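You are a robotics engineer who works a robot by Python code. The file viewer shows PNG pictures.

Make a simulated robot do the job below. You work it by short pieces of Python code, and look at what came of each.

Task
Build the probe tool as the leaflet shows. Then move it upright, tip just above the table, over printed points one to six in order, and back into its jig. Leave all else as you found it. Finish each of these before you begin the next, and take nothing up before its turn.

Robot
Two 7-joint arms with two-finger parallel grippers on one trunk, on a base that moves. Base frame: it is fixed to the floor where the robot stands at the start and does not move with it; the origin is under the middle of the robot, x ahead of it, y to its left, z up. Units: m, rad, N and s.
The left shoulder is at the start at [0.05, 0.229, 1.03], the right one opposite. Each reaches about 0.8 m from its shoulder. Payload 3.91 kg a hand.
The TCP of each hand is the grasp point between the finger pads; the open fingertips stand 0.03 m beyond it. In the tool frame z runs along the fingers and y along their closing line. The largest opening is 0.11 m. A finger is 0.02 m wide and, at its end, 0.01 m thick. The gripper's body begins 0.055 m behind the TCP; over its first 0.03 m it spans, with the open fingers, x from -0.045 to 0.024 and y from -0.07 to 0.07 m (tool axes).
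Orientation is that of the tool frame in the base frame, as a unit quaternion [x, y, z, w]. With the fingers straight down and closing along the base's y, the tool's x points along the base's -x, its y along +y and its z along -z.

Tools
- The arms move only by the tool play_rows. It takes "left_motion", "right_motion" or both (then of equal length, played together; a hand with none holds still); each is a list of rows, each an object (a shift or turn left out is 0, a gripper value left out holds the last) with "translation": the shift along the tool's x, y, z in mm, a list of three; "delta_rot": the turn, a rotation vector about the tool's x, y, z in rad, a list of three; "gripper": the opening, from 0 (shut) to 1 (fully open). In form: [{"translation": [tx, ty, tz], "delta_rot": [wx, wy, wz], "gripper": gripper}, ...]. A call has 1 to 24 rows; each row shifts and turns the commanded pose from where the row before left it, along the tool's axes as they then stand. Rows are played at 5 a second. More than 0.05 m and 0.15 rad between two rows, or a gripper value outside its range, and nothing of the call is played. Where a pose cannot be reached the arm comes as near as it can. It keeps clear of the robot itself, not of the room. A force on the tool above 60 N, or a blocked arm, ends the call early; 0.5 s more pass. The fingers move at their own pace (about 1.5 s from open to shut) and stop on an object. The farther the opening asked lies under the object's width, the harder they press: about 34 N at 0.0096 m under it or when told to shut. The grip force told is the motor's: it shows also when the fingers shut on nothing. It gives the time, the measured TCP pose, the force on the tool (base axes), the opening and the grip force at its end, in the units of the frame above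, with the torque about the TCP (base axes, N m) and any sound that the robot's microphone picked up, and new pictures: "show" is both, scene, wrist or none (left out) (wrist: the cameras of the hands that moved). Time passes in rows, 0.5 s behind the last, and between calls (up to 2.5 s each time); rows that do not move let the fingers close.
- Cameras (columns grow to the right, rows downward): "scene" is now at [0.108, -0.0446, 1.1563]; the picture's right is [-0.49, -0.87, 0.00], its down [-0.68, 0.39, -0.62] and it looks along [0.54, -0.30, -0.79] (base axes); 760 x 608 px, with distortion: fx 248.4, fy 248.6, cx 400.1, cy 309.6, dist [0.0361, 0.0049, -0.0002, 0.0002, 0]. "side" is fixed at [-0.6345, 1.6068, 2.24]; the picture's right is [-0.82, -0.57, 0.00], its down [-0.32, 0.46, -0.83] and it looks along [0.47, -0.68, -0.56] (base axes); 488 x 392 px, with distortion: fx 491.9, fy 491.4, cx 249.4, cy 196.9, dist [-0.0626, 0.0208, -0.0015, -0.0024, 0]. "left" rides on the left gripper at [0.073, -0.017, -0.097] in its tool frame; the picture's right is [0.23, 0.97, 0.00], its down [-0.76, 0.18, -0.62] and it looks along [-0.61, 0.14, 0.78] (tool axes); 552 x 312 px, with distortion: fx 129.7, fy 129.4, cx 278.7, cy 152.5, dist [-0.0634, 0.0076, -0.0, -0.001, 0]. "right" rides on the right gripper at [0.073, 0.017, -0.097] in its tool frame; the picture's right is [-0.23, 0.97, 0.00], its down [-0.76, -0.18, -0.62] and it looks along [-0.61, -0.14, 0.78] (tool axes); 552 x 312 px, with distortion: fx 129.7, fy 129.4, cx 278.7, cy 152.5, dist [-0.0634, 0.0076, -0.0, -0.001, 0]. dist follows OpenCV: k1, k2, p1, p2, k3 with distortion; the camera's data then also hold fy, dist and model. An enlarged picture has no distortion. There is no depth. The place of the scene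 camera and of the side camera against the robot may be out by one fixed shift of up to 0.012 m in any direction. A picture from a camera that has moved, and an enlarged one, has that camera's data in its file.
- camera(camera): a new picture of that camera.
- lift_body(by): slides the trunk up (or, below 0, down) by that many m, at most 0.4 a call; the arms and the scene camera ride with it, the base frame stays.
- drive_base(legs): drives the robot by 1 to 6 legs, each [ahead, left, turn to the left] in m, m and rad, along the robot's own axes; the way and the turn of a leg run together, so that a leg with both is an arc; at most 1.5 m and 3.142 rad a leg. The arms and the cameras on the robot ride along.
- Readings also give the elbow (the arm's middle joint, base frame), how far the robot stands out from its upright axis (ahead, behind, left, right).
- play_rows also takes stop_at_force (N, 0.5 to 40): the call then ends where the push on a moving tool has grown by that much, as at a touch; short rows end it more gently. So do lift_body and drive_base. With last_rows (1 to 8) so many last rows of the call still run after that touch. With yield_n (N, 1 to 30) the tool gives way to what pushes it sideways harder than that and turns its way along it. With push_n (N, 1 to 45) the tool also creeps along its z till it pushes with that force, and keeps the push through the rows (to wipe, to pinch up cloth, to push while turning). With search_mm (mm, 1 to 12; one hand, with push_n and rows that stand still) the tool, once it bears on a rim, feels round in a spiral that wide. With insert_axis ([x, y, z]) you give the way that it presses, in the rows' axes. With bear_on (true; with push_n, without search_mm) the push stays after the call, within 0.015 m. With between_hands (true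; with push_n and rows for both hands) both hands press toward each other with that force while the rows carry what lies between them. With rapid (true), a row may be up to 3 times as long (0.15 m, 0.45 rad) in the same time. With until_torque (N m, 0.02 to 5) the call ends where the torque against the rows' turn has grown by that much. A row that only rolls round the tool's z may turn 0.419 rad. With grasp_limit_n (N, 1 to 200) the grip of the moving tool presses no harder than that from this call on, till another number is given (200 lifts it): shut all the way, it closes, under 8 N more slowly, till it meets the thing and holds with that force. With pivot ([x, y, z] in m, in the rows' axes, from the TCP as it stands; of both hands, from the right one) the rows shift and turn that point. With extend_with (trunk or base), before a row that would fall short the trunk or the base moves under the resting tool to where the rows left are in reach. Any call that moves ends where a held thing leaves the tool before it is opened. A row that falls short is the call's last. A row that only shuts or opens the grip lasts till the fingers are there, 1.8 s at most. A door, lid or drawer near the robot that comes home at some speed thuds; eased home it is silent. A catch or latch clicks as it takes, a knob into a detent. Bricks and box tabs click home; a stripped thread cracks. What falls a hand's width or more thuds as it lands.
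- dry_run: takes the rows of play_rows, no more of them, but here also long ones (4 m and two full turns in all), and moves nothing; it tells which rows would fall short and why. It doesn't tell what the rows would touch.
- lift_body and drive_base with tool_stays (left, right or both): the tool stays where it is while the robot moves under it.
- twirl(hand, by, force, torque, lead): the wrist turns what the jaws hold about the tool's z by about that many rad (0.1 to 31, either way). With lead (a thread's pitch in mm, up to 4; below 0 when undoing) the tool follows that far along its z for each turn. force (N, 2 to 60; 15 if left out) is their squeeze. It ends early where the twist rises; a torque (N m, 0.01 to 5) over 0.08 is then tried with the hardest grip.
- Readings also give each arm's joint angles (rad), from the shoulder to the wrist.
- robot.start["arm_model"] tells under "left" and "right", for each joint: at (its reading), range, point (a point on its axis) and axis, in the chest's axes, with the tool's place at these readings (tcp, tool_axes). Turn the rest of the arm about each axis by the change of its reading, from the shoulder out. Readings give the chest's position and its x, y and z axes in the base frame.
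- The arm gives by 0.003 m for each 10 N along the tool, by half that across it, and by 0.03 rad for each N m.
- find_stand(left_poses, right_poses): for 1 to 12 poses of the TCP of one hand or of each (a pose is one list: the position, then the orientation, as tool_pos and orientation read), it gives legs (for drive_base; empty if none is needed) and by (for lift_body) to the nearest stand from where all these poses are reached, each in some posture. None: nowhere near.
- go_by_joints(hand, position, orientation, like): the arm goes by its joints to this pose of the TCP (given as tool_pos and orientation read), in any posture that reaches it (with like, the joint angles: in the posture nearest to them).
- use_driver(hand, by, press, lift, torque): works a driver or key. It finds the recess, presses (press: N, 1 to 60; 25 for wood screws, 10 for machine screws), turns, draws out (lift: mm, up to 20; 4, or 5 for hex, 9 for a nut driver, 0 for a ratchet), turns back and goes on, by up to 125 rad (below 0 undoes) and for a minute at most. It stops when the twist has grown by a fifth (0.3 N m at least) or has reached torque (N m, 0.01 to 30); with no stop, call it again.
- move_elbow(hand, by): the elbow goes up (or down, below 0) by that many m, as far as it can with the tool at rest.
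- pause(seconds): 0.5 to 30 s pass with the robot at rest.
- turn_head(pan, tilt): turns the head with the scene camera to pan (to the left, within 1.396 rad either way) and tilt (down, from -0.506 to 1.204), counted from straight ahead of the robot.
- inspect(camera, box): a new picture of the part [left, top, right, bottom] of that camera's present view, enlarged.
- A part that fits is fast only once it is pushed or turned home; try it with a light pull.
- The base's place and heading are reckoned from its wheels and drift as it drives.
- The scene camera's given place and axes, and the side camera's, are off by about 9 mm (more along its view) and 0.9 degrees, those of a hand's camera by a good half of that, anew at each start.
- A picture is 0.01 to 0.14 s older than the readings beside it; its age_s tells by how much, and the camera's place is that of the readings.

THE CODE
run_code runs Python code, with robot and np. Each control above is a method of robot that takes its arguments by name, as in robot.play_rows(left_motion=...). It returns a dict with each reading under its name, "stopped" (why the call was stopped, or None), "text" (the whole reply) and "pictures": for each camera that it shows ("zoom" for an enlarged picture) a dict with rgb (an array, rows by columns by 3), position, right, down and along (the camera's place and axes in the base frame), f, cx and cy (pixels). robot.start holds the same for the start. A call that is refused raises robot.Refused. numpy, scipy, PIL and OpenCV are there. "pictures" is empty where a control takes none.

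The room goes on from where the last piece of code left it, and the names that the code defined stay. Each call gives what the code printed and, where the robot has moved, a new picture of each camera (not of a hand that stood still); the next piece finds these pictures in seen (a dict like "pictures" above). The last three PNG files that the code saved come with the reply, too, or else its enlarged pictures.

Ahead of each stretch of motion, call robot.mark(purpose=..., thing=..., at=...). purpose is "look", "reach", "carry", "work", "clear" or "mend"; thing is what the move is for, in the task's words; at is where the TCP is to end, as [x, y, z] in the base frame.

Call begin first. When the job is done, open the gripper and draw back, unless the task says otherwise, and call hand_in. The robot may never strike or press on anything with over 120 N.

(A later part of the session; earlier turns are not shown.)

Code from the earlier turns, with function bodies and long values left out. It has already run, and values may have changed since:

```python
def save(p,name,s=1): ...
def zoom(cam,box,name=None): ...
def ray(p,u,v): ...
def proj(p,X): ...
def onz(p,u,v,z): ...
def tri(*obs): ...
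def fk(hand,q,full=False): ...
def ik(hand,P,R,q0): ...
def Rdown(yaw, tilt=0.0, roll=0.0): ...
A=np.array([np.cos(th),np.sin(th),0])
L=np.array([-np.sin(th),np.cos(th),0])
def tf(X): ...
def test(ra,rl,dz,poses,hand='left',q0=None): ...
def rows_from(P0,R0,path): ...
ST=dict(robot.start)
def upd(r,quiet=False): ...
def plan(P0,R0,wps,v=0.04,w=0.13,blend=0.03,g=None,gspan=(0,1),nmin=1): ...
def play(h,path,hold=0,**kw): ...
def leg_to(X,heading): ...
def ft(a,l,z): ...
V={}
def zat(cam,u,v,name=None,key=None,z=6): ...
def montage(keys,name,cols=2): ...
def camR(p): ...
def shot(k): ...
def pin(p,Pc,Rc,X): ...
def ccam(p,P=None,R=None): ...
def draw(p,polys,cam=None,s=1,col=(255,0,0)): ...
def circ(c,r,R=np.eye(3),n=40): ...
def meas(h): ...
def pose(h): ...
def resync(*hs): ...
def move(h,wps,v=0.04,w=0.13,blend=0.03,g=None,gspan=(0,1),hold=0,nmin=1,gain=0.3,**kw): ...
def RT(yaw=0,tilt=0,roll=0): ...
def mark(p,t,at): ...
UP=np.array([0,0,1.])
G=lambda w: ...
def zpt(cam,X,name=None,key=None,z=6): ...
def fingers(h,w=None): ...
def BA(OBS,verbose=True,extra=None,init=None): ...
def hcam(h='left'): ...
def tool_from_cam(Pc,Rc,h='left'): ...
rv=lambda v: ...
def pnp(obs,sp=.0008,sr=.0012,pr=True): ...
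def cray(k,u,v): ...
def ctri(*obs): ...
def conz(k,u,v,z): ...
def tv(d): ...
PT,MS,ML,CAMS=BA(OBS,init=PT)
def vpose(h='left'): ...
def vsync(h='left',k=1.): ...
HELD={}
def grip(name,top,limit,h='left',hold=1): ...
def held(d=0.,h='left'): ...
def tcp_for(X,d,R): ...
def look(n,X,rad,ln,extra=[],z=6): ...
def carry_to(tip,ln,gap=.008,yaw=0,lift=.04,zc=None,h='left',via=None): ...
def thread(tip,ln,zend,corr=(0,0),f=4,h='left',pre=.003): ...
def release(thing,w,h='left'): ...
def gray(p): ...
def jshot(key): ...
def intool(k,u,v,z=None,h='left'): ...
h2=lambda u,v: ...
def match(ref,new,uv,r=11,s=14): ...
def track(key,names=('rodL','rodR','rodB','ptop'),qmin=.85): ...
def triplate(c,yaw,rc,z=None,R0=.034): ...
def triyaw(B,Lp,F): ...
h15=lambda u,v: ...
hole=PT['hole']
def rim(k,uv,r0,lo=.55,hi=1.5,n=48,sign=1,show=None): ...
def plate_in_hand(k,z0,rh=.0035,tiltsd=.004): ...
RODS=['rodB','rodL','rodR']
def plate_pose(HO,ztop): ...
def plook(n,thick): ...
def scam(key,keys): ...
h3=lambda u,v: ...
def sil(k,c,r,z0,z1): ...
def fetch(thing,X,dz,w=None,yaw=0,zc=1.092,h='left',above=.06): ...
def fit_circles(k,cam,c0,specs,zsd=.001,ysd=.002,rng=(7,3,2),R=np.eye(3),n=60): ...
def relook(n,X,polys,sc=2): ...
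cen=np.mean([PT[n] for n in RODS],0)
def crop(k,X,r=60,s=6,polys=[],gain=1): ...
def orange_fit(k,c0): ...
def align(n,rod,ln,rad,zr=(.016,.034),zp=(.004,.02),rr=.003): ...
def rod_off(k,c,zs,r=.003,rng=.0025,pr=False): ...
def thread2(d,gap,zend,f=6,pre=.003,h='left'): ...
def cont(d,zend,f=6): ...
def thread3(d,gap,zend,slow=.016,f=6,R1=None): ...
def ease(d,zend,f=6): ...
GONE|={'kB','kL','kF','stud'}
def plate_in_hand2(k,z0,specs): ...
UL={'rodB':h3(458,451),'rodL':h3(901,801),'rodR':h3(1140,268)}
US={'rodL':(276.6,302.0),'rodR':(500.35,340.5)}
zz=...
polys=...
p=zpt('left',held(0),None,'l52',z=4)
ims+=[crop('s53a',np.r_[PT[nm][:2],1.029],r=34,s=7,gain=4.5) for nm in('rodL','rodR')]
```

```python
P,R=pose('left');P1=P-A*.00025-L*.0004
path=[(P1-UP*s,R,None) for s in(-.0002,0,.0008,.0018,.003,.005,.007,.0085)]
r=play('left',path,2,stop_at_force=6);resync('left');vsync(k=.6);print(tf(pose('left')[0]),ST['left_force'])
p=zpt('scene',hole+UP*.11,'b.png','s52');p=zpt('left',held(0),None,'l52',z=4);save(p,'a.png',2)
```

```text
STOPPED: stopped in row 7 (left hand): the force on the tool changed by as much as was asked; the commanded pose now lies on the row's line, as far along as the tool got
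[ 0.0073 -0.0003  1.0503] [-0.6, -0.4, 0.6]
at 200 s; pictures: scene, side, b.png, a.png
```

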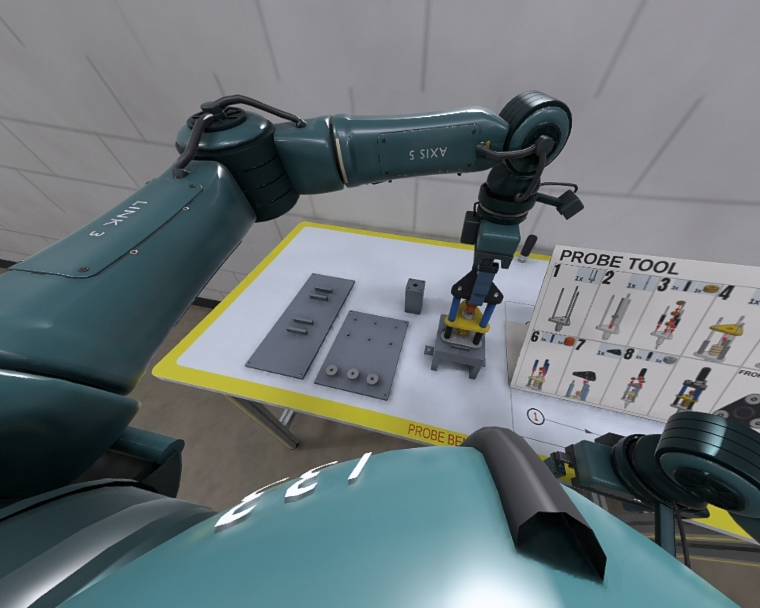

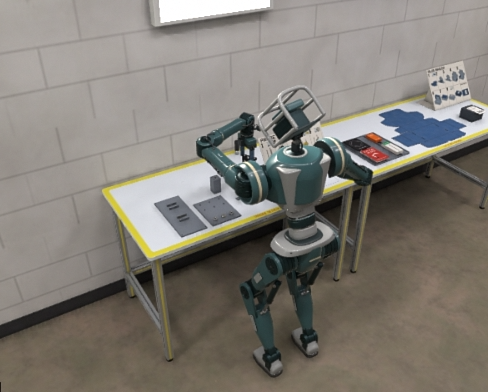

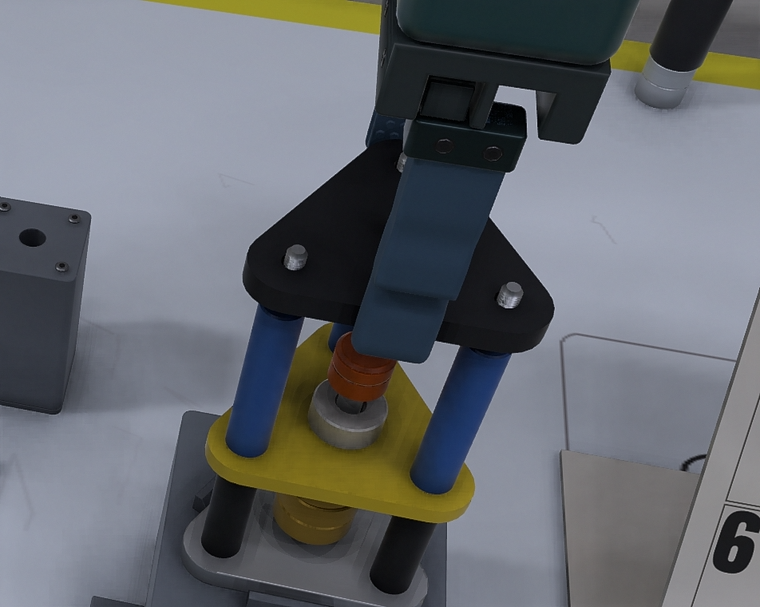

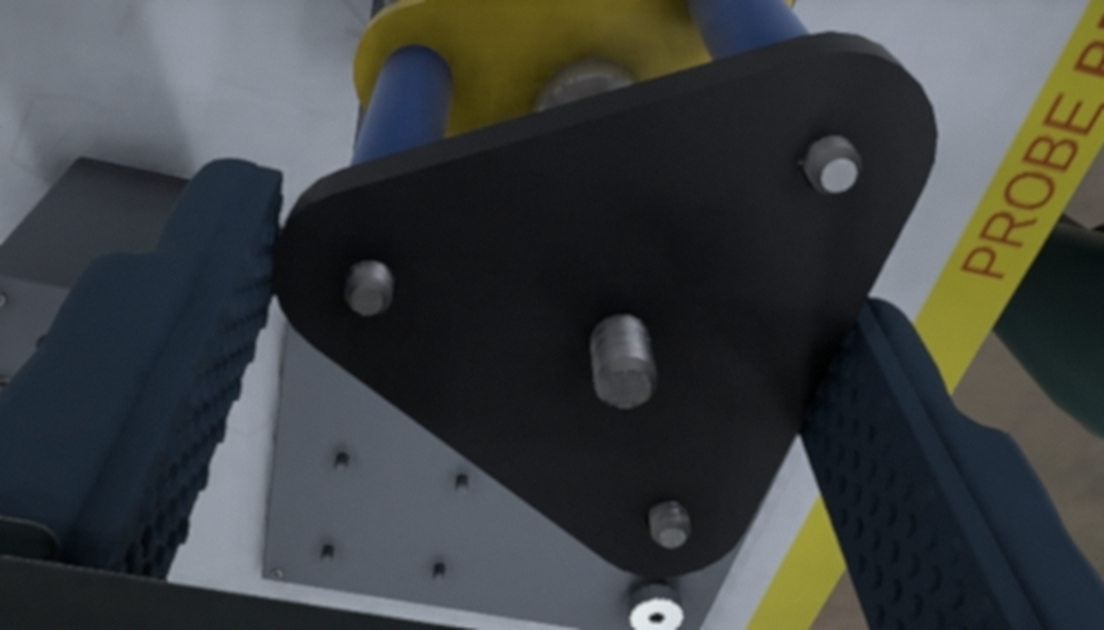

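```python
mark('work','black top plate',[*pose('left')[0][:2],1.042])
r=upd(robot.play_rows(left_motion=[{'translation':[0,0,0],'gripper':0}]*6,push_n=10,search_mm=1.5,grasp_limit_n=200));resync('left')
print([l for l in r['text'].split('\n') if l.startswith(('left_tool','left_force','left_mean','the left','heard','stopped','time'))])
p=zpt('scene',hole+UP*.11,'b.png','s52');p=zpt('left',held(0),None,'l52',z=4);save(p,'a.png',2)
```

```text
STOPPED: stopped in row 6 (left hand): it sank and bears again, or is held from two sides; the commanded pose is now the measured one
['time: 204.4', 'left_tool_pos: [0.6155, -0.2042, 1.0415]', 'left_force: [-0.9, 0.6, 0.1]', 'left_mean force: [0.19, 0.71, 5.86]', 'the left tool went since the first touch: [0.0004, -0.001, -0.0083]', 'stopped in row 6 (left hand): it sank and bears again, or is held from two sides; the commanded pose is now the measured one']
at 204 s; pictures: scene, left, side, b.png, a.png
```

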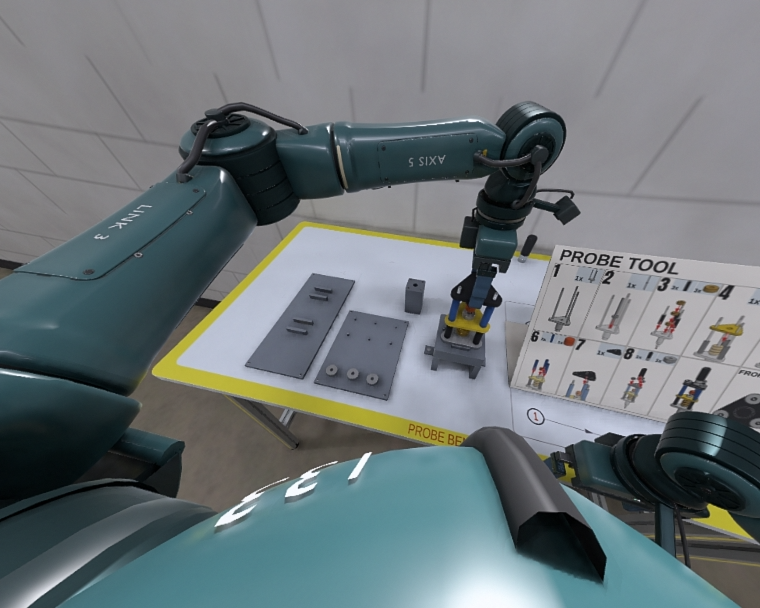

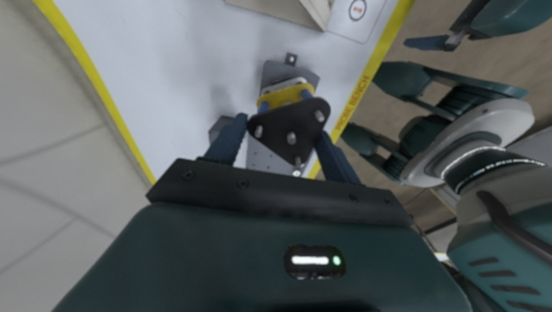

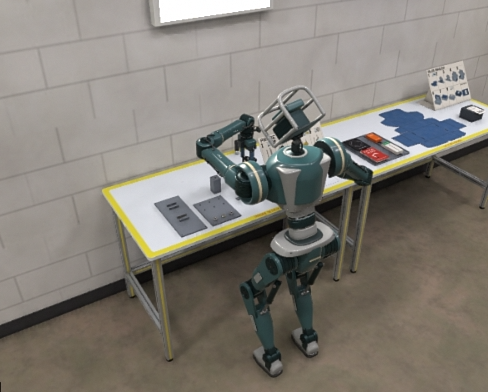

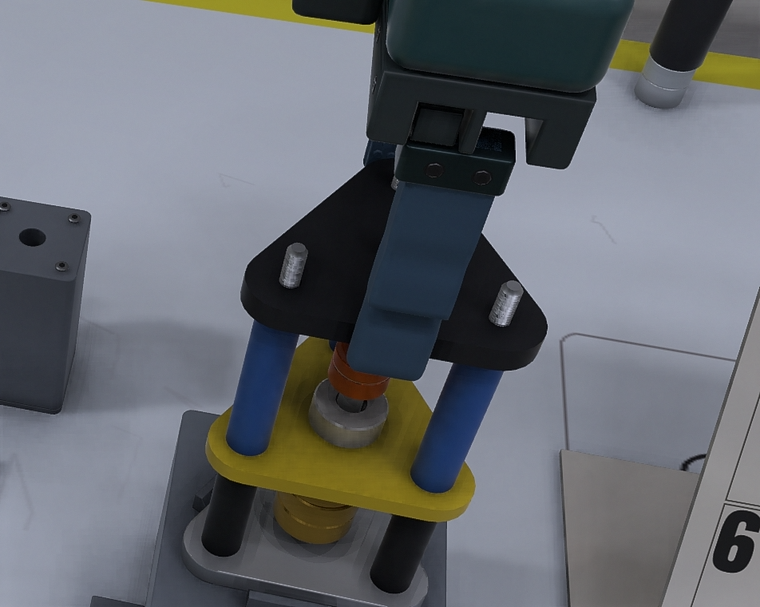

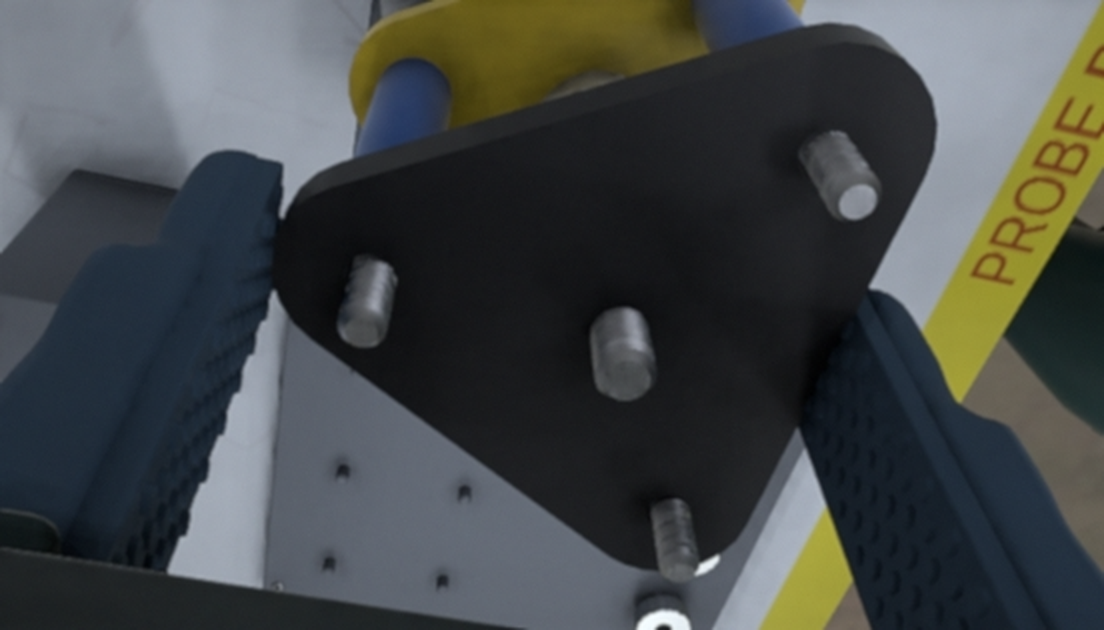

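```python
vsync(k=.6)
release('black top plate',.090)
fetch('thumb nut 1',PT['nutR'],.0245,w=.040,yaw=90,zc=1.10)
pj=jshot('s54j');scam('s54k',['s54j']);save(draw(pj,[[PT[k]] for k in RODS],cam=CAMS['s54j'],s=2)[:700,500:1400],'c.png')
p=zpt('left',PT['nutR'],None,'l54a')
c=fit_circles('l54a',hcam(),[0,0,.0245],[(.0126,0,-1,(0,360))],rng=(10,5,3),zsd=.0007)
save(draw(p,[circ(c,.013),circ(c,.0035),circ(c+[0,0,.009],.013)],cam=hcam(),s=2),'a.png')
```

```text
left at [ 0.0097 -0.0002  1.0416] err mm [0.7 0.4 0.5] rot [ 0.001 -0.001  0.001] F [-0.6, 0.3, -0.2] w 0.0903 gf 0.1 t 204.9 left_mean force: [-0.74, 0.48, 0.05] right_mean force: [0.36, -0.02, -0.18]
at grasp, off [-0.4  0.2 -0. ] w 0.0397 F [-0.7, -0.5, -0.4]
track ['hBL', 'hBR', 'hFL', 'hFR', 'bolt'] {}
  circle fit [ 1.06 -0.21 24.46] n 62 med res px 0.8
at 208 s; pictures: scene, left, side, c.png, a.png
```

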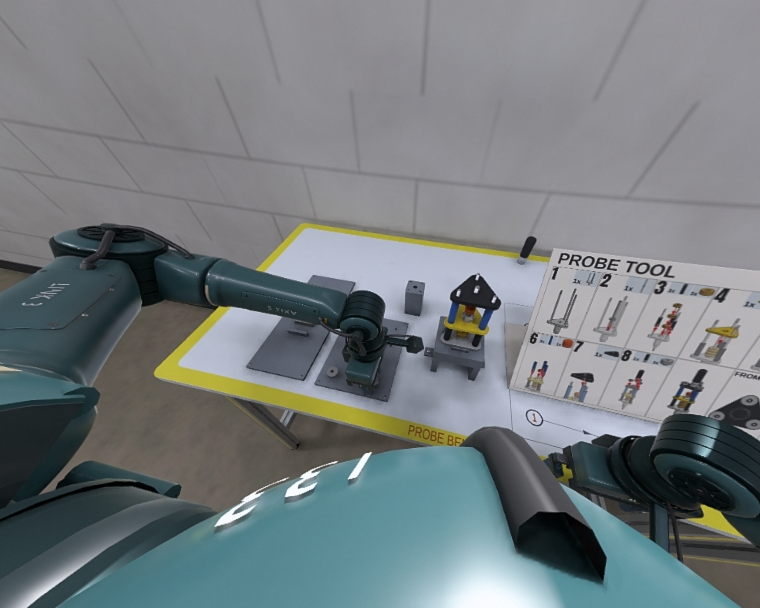

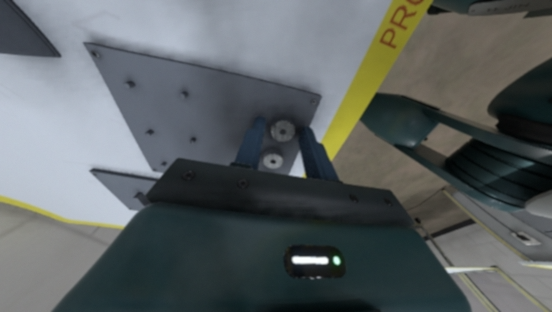

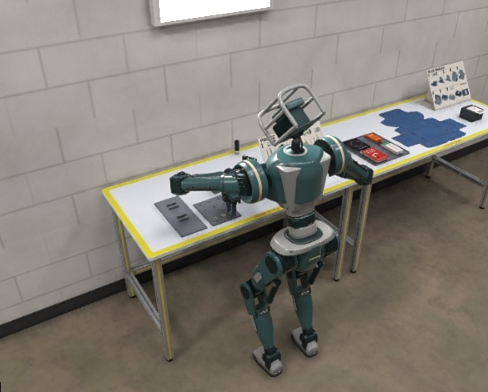

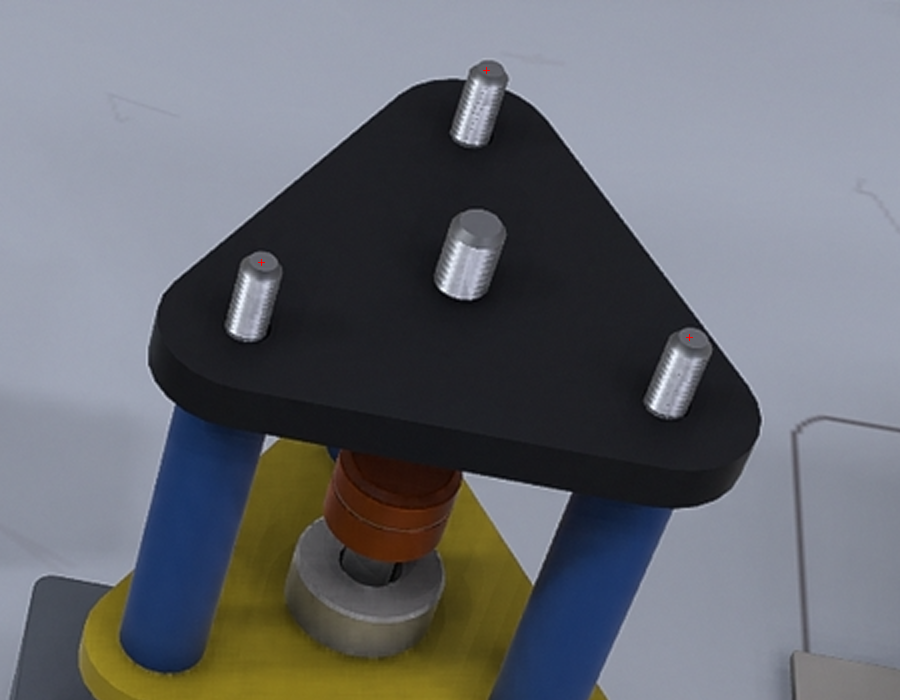

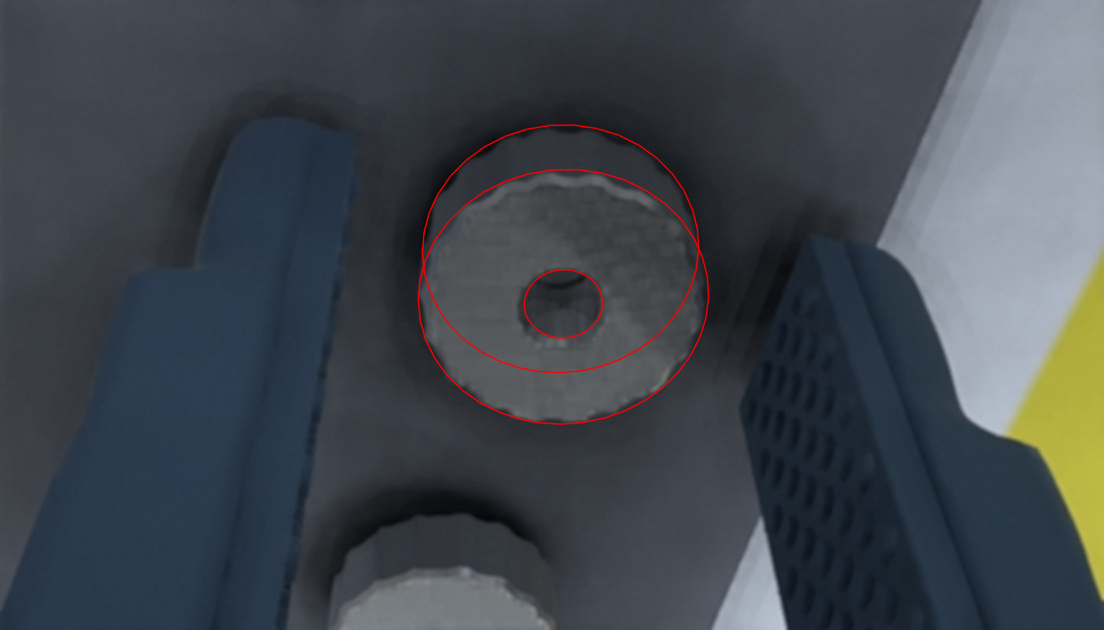

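```python
for n,uv in dict(rodL=(762,262),rodB=(987,69),rodR=(1192,338)).items():
    X=conz('s54j',*h2(*uv),PT[n][2]);print(n,tv(X-PT[n]));PT[n]=X
def nutgrip(name,c,key):
    P,R=pose('left')
    r=move('left',[(P+R@[c[0],c[1],0],None)],g=0,grasp_limit_n=16,gain=0,hold=7);GONE.add(name);assert .023<ST['left_grip_width']<.028
    p=zpt('left',PT[name],None,key)
    c=fit_circles(key,hcam(),[0,0,c[2]],[(.0126,0,-1,(-65,65)),(.0126,0,-1,(125,235))],rng=(8,4,3),zsd=.0005)
    HELD.update(name=name,top=c,ax=np.array([0,0,-1.]));vsync(k=.5);return c
c=nutgrip('nutR',c,'l55a')
mark('carry','thumb nut 1',[*PT['rodB'][:2],1.069])
carry_to(PT['rodB']+A*.0006,.014,yaw=90,gap=.005,zc=1.09)
def nutlook(n): relook(n,held(.01),[circ(held(0),.013),circ(held(0),.0035),circ(held(.009),.013),circ(held(.014),.006)])
nutlook(56)
```

```text
rodL [ 0.1 -0.2  0. ]
rodB [ 0.3 -0.1  0. ]
rodR [-0.  -0.4  0. ]
left at [-0.1124  0.1656  0.8464] err mm [ 1.  -0.7  1.5] rot [ 0.003  0.001 -0.001] F [0.5, -0.6, 0.2] w 0.0245 gf 15.8 t 209.8 left_mean force: [0.18, 0.09, 0.11] right_mean force: [0.02, -0.11, -0.16]
  circle fit [-0.93  0.06 24.5 ] n 41 med res px 0.87
left at [ 0.0329 -0.0024  1.0773] err mm [-0.1 -0.1  1. ] rot [-0.007 -0.004 -0.008] F [-0.1, -0.3, -0.9] w 0.0245 gf 16.4 t 212.8
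bottom vs tip [-0.5 -0.3  5.9] top vs tip [-0.6 -0.3 19.9]
track ['hBL', 'hBR', 'hFL', 'hFR', 'bolt'] {}
at 213 s; pictures: scene, left, side, a.png, b.png
```

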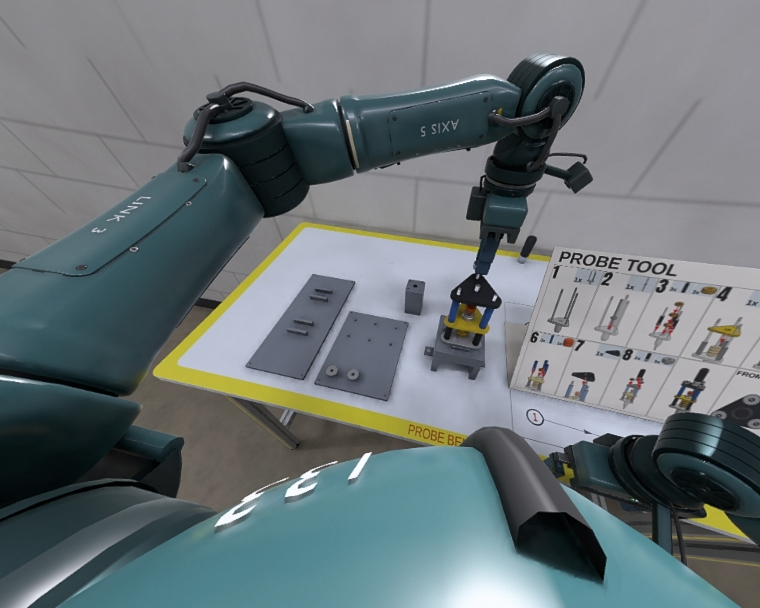

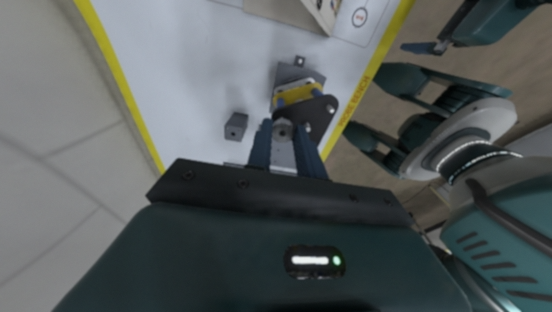

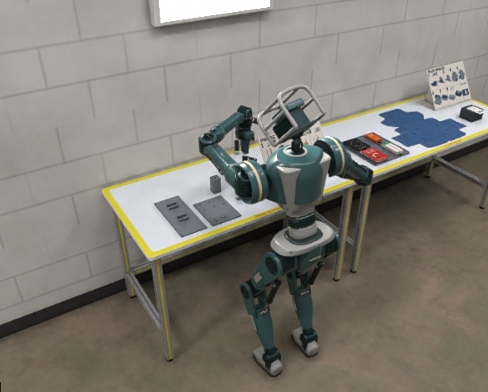

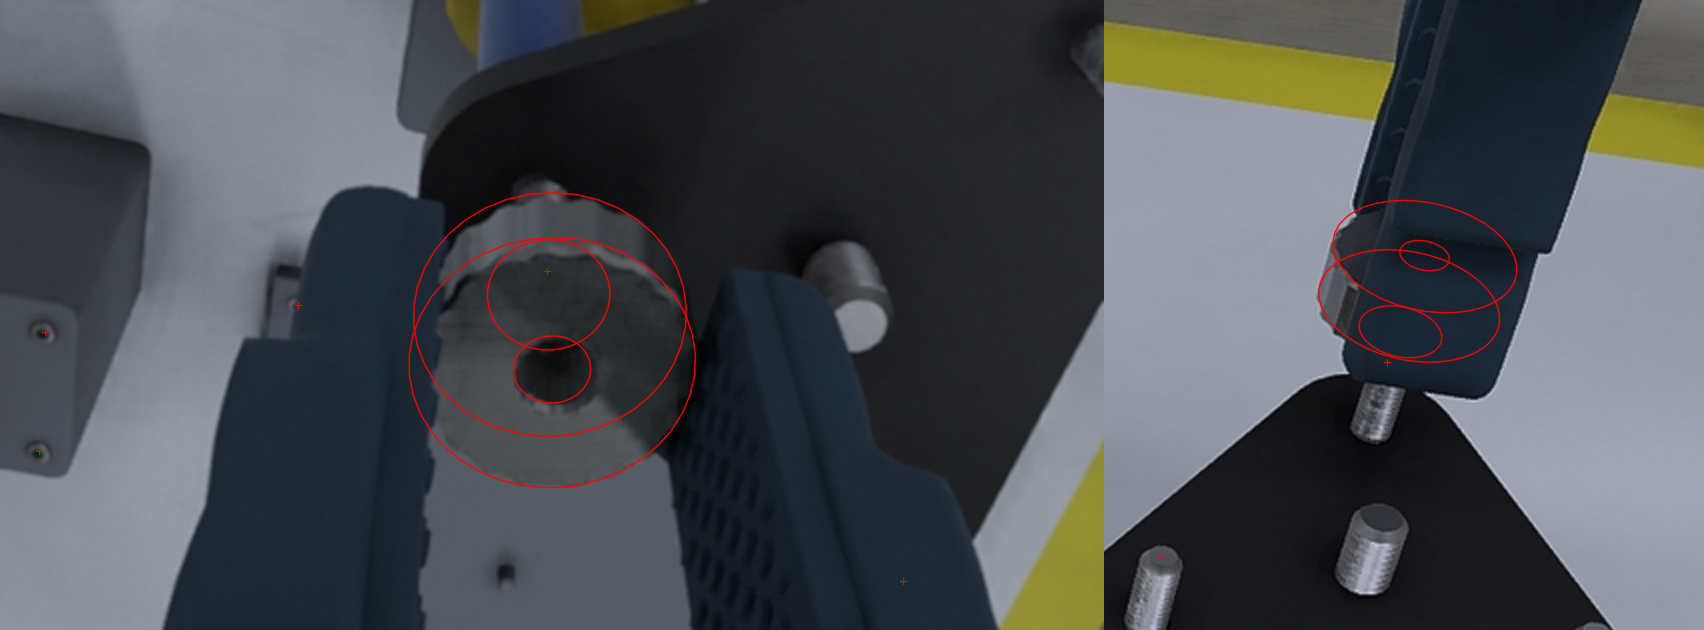

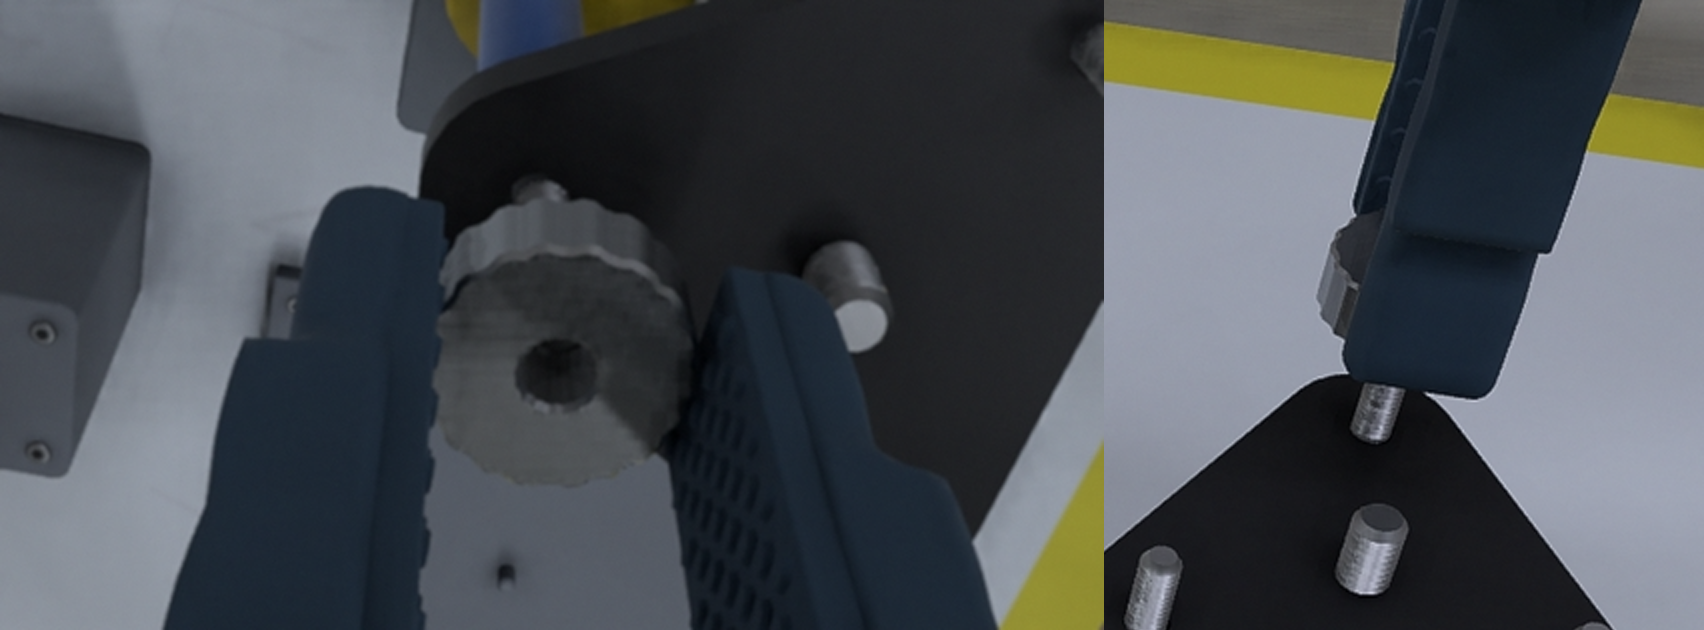

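```python
cen=np.mean([PT[n] for n in RODS],0)
Xs,e=ctri(('l56a',*h2(861,326)),('s56a',*h2(1381-1104+460,517+300)));print('stud',tv(Xs-cen),e)
zpt('left',PT['rodR'],None,'l56b');save(draw(V['l56b'],[[PT[k]] for k in RODS],s=2),'a.png')
print((pin(V['l56a'],*ccam(V['l56a']),np.r_[PT['rodB'][:2],1.0205])+.5)*2-.5)
print(rod_off('l56a',PT['rodB'],np.linspace(1.020,1.0215,4),pr=True),rod_off('s56a',PT['rodB'],np.linspace(1.022,1.026,4),pr=True))
save(np.hstack([crop('l56a',np.r_[PT['rodB'][:2],1.021],r=30,s=8,gain=2,polys=[circ(np.r_[PT['rodB'][:2],1.0205],.003)])]),'b.png')
```

```text
stud [ 0.3 -0.6 -1.1] [0.18, 0.18]
[[545.019  217.8831]]
   width 5.75
   width 5.0
(np.float64(-0.003325), array([-0.9884,  0.152 ,  0.    ])) (np.float64(-0.00010000000000002151), array([0.5553, 0.8316, 0.    ]))
at 213 s; pictures: a.png, b.png
```

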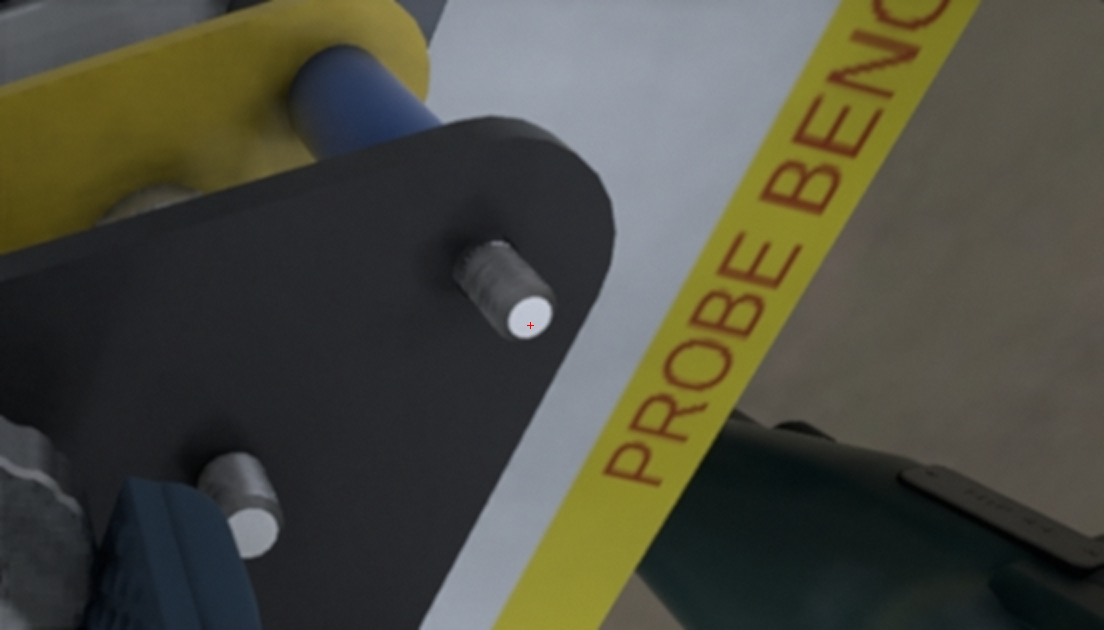

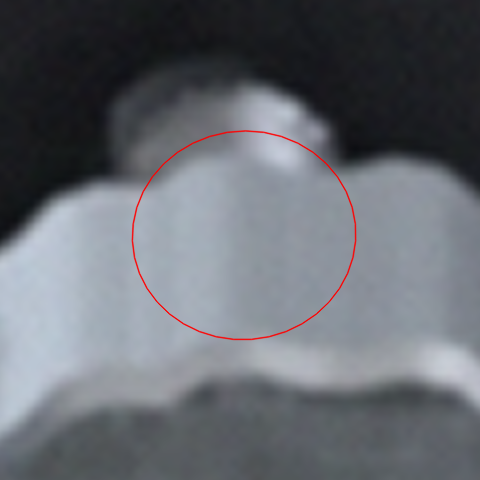

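```python
def seat(d,depth,f=3):
    P,R=pose('left');P1=P-d
    path=[(P1-UP*s,R,None) for s in np.arange(.001,depth,.002)]
    r=play('left',path,1,stop_at_force=f);resync('left');vsync(k=.6);print('seat',tf(pose('left')[0]),ST['left_force'],'went',(P[2]-pose('left')[0][2])*1000);return r
r=seat(-(A*.0007-L*.0005),.014)
print('bottom vs tip',tv(held(.014)-PT['rodB']))
nutlook(57)
```

```text
seat [ 0.0337 -0.0024  1.0636] [0.4, -0.1, -0.3] went 13.605743439697005
bottom vs tip [ 1.5 -0.3 -7.7]
track ['hBL', 'hBR', 'hFL', 'hFR', 'bolt'] {}
at 215 s; pictures: scene, left, side, a.png, b.png
```

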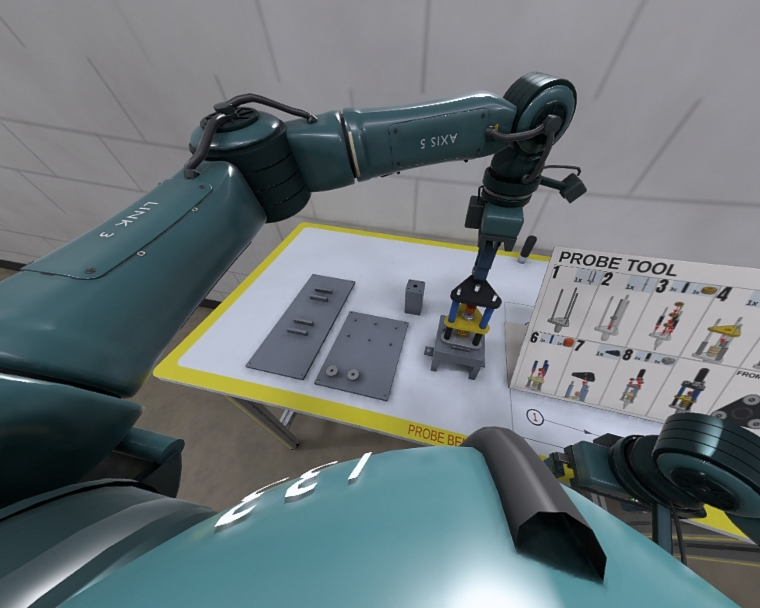

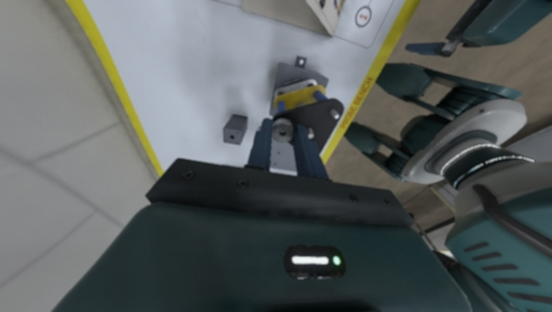

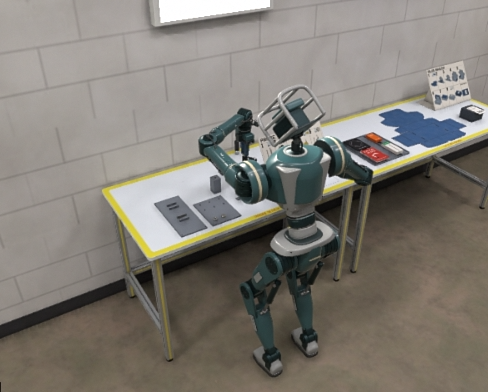

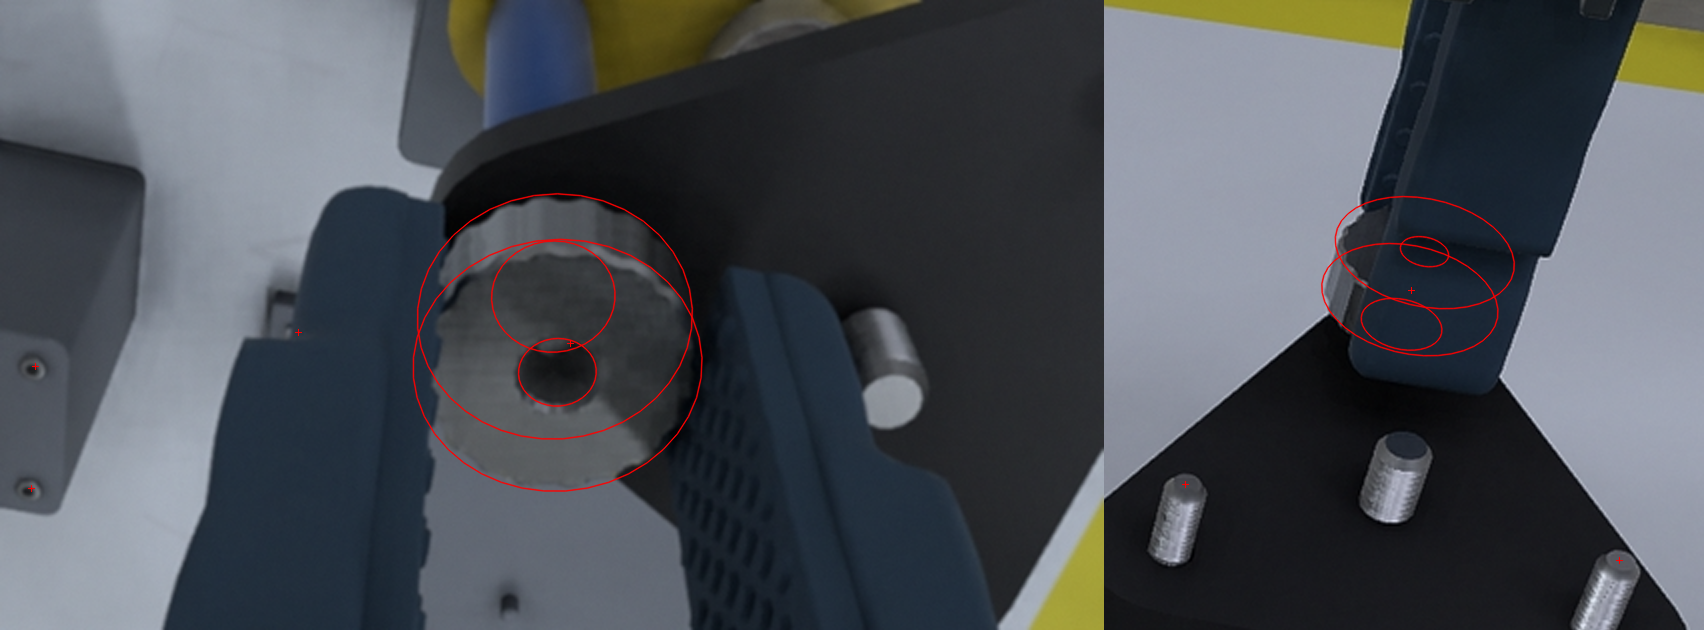

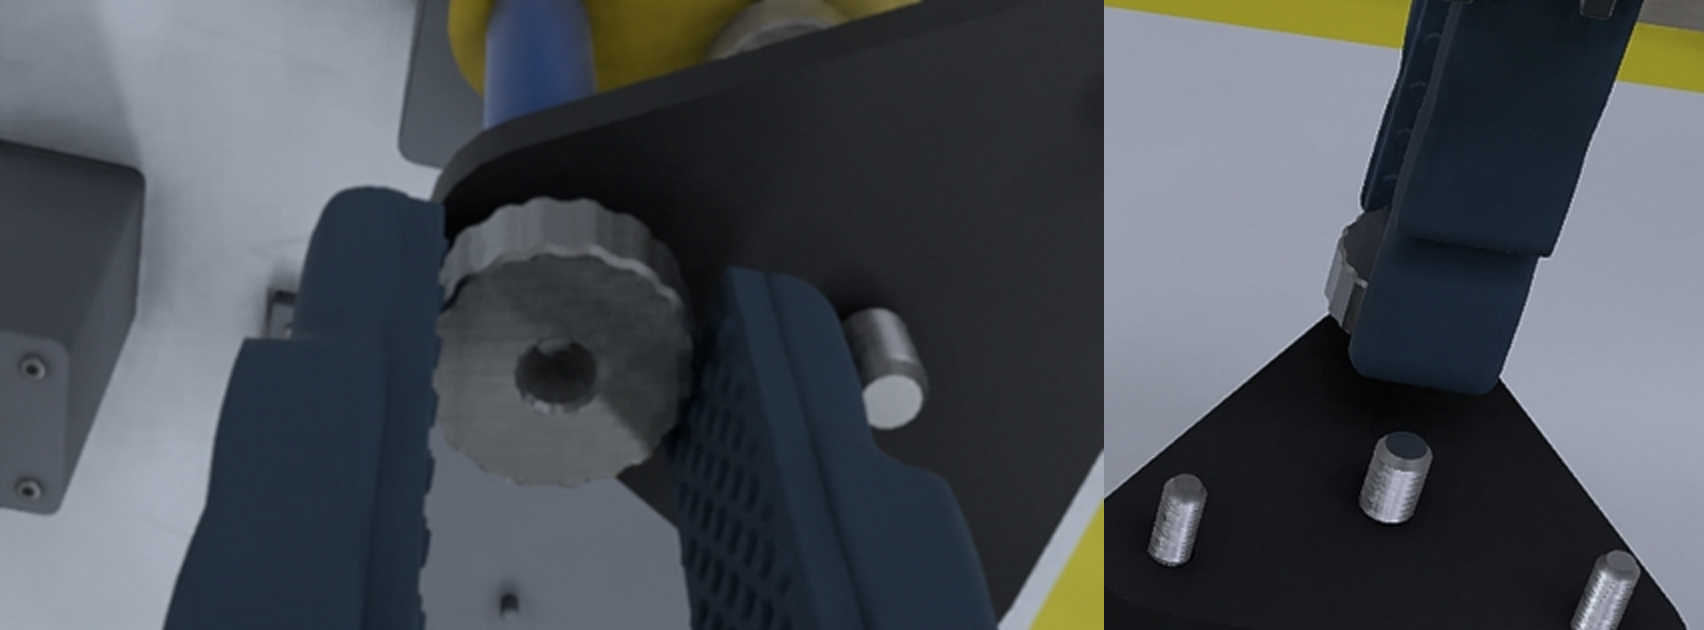

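```python
P,R=pose('left')
path=[(P-UP*s,R,None) for s in np.arange(.001,.0085,.001)]
r=play('left',path,1,stop_at_force=3);resync('left');vsync(k=.6);print('seat',tf(pose('left')[0]),ST['left_force'],'went',(P[2]-pose('left')[0][2])*1000)
print('bottom vs tip',tv(held(.014)-PT['rodB']));print(r['text'])
nutlook(58)
```

```text
STOPPED: stopped in row 5 (left hand): the force on the tool changed by as much as was asked; the commanded pose now lies on the row's line, as far along as the tool got
seat [ 0.0321 -0.0027  1.0624] [-0.1, -0.3, 0.0] went 1.243658617382959
bottom vs tip [-0.1 -0.5 -8.9]
time: 216.1
left_tool_pos: [0.6351, -0.2151, 1.063]
left_orientation: [-0.538, 0.843, -0.004, 0.0]
left_force: [-0.1, -0.3, 0.0]
left_wrist_torque: [-0.03, 0.02, 0.0]
left_grip_width: 0.0244
left_gripper_force: 15.7
left_joint angles: [1.696, 0.106, -1.503, 1.285, -1.477, 1.677, -0.38]
left_elbow: [0.6306, 0.0835, 1.2169]
right_tool_pos: [0.3275, -0.3017, 0.8591]
right_orientation: [0.216, 0.976, 0.0, -0.001]
right_force: [0.0, -0.2, -0.4]
right_wrist_torque: [0.02, -0.03, 0.01]
right_grip_width: 0.1099
right_gripper_force: 0.0
right_joint angles: [0.005, 0.915, -0.463, 2.492, 0.833, -1.85, 0.974]
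right_elbow: [0.0683, -0.4416, 0.9843]
left joints allow a turn about the tool's z of: [2.618, -3.316]
trunk travel left (down, up): [-0.397, 0.106]
robot x, y, heading: [0.2019, 0.0135, -0.433]
stands out: [0.544, 0.295, 0.302, 0.539]
chest position: [0.206, 0.0157, 1.1762]
chest axes: [[0.906, -0.4232, 0.0], [0.4232, 0.906, 0.0], [0.0, 0.0, 1.0]]
head pan, tilt: [0.25, 0.848]
stopped in row 5 (left hand): the force on the tool changed by as much as was asked; the commanded pose now lies on the row's line, as far along as the tool got
track ['hBL', 'hBR', 'hFL', 'hFR', 'bolt'] {}
at 216 s; pictures: scene, side, a.png, b.png
```

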